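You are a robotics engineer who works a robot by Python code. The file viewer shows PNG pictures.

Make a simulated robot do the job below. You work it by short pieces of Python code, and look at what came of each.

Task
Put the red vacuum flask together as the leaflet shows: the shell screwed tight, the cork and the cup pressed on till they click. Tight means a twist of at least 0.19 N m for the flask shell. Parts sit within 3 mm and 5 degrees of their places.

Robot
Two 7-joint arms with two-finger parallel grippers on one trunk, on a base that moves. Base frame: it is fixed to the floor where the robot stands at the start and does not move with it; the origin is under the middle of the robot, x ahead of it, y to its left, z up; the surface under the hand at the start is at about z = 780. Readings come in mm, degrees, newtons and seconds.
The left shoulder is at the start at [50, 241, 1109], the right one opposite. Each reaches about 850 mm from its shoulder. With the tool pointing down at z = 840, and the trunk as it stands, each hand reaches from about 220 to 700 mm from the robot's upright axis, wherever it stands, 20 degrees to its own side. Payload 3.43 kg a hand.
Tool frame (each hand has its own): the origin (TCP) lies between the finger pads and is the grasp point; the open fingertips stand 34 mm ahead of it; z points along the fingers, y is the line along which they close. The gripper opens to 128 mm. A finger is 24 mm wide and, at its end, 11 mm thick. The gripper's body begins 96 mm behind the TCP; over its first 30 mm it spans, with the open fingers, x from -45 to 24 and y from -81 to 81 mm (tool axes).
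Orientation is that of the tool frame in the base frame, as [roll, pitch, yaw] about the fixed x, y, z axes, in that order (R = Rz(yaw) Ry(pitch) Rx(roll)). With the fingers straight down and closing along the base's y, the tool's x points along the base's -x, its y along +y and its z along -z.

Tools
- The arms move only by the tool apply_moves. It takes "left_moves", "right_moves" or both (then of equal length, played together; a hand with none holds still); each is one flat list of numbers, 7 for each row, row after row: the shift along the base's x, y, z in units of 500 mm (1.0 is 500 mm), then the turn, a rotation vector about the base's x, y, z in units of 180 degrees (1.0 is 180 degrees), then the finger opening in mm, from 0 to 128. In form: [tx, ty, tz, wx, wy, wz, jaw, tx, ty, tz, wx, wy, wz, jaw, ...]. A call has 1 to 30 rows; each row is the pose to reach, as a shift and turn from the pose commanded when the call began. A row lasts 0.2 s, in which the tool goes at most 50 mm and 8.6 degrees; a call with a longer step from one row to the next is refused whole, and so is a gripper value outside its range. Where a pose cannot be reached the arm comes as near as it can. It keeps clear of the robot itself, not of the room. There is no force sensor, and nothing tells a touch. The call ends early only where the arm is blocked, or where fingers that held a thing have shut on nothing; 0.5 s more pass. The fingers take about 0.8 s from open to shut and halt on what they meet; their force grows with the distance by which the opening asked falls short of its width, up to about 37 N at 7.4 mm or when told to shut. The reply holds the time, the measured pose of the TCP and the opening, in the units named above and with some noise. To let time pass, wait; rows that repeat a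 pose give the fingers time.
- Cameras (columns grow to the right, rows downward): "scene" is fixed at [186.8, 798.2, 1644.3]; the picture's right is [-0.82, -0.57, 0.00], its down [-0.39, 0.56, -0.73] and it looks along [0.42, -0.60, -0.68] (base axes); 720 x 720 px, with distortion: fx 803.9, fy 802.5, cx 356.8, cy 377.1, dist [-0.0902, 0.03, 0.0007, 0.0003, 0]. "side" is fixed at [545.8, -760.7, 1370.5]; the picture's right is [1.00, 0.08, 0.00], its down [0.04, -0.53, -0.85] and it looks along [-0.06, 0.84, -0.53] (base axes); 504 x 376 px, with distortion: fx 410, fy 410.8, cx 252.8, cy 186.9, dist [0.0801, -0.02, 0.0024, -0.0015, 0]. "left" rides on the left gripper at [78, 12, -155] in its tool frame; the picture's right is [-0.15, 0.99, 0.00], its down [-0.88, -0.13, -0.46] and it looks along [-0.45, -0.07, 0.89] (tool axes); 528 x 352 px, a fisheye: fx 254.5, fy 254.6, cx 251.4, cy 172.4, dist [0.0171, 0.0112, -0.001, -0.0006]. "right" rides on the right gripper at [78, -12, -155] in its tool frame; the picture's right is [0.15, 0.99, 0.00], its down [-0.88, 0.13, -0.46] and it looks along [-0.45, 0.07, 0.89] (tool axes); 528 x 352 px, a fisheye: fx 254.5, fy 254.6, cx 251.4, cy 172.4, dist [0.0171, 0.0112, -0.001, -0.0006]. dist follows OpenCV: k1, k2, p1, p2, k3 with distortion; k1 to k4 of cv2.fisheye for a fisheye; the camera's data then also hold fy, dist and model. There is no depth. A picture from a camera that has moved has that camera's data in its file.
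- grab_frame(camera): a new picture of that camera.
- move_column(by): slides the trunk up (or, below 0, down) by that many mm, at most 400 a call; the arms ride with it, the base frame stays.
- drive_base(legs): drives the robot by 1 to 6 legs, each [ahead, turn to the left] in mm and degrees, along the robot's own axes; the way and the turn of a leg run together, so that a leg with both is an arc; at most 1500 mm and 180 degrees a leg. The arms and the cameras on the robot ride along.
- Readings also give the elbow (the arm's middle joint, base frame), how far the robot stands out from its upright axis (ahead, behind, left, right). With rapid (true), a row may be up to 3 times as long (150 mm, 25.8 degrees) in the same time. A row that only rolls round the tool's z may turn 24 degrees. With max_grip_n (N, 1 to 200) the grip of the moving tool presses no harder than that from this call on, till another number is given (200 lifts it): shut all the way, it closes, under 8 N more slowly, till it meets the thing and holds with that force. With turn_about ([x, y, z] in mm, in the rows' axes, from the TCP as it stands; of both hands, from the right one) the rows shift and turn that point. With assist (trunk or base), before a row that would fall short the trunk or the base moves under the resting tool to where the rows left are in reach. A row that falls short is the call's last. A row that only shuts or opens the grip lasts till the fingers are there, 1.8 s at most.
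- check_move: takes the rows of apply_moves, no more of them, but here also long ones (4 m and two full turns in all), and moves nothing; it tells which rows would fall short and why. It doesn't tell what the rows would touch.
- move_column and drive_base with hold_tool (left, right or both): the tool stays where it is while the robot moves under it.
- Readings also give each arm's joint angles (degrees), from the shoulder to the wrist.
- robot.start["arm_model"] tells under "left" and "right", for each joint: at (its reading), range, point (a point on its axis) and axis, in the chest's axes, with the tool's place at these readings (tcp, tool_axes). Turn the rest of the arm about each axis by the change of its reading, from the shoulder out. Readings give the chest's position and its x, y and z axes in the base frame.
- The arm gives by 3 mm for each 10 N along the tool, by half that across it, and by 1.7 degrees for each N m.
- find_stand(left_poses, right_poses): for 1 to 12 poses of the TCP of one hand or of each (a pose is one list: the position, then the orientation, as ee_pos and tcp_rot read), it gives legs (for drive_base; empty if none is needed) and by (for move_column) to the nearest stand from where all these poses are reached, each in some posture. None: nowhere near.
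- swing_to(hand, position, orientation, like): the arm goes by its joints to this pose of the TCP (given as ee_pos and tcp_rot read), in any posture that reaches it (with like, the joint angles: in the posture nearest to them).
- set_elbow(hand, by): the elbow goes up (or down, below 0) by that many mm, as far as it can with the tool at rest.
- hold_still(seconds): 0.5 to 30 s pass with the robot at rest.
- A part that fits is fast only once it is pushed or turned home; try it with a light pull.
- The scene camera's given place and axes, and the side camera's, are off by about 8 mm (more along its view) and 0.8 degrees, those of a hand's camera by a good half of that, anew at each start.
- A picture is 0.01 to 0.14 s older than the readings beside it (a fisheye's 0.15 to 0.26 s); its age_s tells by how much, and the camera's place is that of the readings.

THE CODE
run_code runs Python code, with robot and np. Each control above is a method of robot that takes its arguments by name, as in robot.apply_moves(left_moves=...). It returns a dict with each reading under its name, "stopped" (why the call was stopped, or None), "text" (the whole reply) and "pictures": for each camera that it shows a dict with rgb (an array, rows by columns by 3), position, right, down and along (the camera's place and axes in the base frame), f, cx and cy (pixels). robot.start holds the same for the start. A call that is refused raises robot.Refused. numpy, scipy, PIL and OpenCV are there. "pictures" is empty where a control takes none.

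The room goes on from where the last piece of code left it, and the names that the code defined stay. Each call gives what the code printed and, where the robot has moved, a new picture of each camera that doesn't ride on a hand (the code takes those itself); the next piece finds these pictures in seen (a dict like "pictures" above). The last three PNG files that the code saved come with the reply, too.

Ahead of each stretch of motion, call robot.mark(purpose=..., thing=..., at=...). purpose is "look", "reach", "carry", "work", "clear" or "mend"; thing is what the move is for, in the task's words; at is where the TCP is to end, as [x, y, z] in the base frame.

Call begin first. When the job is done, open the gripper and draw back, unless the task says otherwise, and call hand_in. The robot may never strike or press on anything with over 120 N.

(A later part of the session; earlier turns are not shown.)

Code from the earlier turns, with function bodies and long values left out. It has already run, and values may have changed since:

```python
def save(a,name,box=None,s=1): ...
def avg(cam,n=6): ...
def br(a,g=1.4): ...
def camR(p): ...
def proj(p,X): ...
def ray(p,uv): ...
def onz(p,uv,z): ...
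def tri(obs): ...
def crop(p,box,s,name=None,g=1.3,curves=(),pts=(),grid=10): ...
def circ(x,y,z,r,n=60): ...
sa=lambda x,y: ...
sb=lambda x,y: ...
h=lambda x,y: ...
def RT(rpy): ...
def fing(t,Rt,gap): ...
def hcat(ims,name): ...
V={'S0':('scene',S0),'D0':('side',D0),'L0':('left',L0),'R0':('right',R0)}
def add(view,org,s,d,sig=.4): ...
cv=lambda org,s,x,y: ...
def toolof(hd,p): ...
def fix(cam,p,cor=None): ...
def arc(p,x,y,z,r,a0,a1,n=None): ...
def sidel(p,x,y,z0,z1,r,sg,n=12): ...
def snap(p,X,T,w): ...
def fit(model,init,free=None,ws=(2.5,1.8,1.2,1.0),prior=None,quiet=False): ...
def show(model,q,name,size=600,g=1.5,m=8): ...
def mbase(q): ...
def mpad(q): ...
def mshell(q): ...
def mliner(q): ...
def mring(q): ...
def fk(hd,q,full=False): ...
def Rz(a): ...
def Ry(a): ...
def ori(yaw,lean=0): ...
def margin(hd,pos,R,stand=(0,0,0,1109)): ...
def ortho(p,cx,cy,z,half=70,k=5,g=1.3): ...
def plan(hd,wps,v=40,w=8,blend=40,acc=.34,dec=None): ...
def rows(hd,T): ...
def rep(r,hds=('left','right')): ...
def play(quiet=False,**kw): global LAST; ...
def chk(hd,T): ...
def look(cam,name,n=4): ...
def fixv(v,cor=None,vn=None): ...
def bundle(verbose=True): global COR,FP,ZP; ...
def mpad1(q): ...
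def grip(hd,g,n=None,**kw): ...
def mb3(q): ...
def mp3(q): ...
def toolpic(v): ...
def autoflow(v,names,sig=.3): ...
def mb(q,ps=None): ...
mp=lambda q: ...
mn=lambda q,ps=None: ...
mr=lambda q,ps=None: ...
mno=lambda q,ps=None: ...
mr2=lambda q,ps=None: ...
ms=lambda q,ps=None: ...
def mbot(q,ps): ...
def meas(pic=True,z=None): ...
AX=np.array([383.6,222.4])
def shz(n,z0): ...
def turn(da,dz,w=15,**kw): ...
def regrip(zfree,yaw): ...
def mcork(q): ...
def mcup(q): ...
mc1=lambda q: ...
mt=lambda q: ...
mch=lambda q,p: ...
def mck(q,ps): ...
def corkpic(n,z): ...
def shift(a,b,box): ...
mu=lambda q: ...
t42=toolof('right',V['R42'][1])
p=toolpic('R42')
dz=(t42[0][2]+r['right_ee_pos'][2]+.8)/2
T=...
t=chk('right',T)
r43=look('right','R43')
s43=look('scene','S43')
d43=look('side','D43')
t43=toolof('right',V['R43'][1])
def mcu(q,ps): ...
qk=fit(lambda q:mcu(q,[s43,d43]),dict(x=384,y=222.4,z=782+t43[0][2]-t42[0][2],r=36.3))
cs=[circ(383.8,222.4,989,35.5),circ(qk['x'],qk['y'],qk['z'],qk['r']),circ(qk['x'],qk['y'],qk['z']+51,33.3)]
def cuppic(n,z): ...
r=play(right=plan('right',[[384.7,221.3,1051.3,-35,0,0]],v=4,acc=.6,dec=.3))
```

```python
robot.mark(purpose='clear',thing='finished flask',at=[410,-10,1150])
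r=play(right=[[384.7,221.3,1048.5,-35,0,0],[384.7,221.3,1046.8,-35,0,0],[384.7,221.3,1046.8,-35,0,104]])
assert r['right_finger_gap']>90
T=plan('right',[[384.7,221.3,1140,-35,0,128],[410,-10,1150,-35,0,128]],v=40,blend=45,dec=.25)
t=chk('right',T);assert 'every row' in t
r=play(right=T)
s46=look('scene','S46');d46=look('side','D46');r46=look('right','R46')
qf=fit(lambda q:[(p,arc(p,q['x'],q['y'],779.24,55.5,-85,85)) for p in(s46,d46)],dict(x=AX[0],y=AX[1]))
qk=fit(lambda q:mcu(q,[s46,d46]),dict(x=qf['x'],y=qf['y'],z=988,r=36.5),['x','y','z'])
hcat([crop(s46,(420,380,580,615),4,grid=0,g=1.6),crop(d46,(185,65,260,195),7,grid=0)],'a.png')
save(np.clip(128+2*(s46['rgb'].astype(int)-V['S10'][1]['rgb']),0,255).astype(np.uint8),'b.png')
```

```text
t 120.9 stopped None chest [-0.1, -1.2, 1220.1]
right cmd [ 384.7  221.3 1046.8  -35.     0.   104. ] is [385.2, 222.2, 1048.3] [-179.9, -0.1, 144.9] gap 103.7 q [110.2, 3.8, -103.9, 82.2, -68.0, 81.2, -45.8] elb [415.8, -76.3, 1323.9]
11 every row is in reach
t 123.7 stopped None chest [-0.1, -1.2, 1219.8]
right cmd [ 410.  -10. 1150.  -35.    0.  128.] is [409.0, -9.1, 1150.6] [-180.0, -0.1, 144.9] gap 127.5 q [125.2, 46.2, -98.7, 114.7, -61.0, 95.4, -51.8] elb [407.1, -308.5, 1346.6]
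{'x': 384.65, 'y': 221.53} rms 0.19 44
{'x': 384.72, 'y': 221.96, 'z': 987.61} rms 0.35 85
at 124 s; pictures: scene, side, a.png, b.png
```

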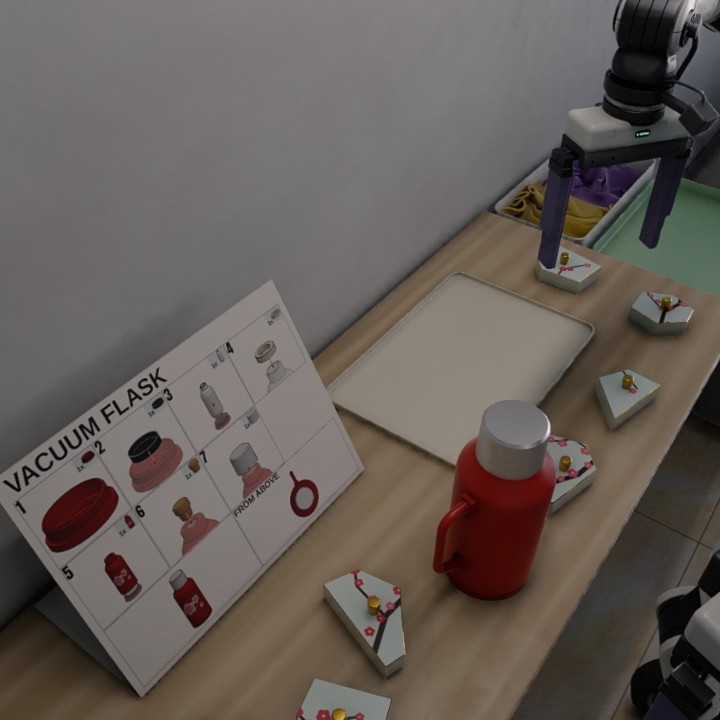

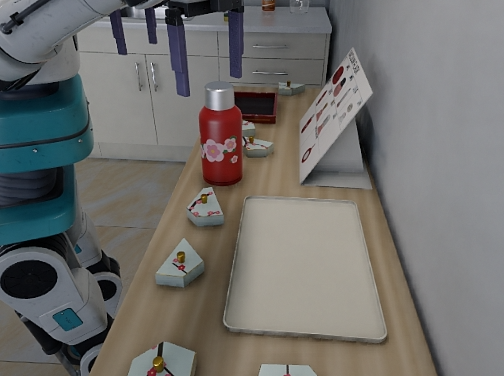

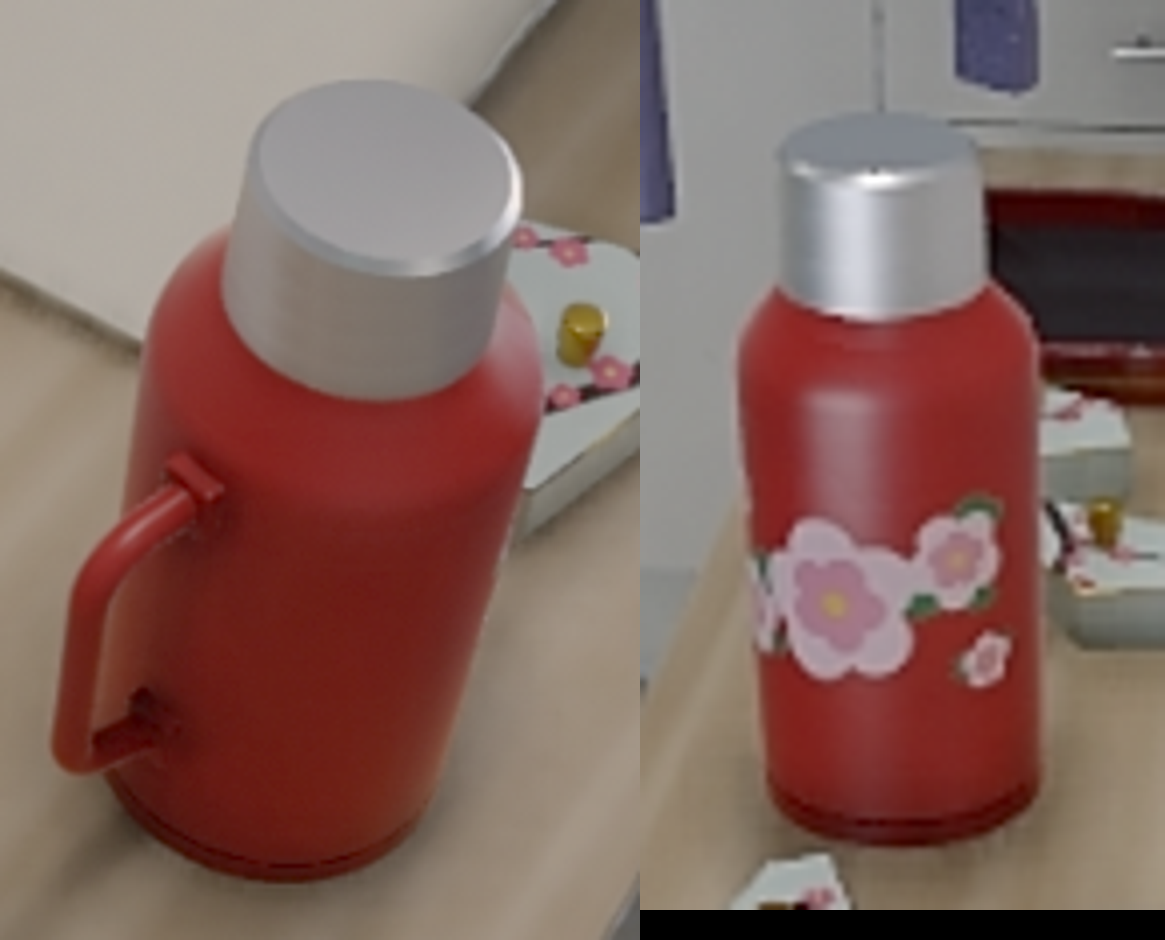

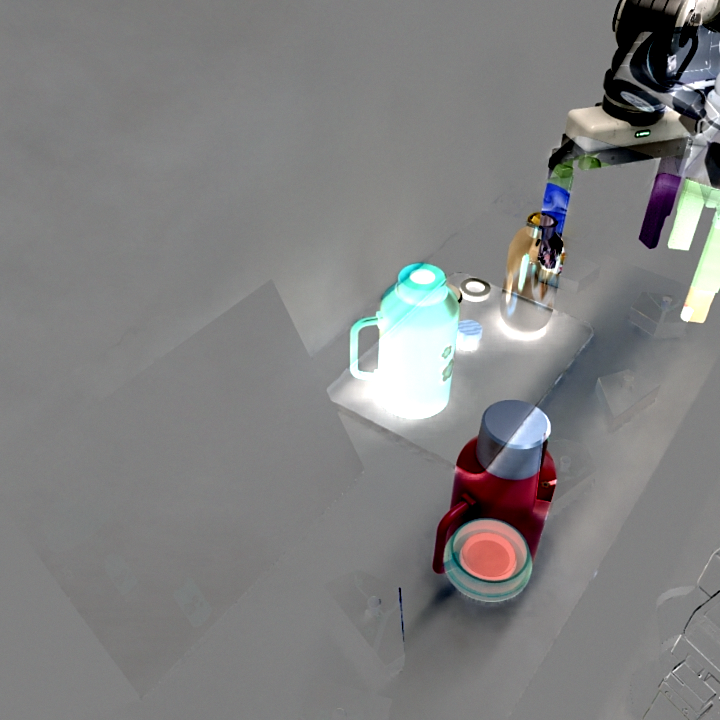

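Request:
hand_in()

```text
Handed in.
```

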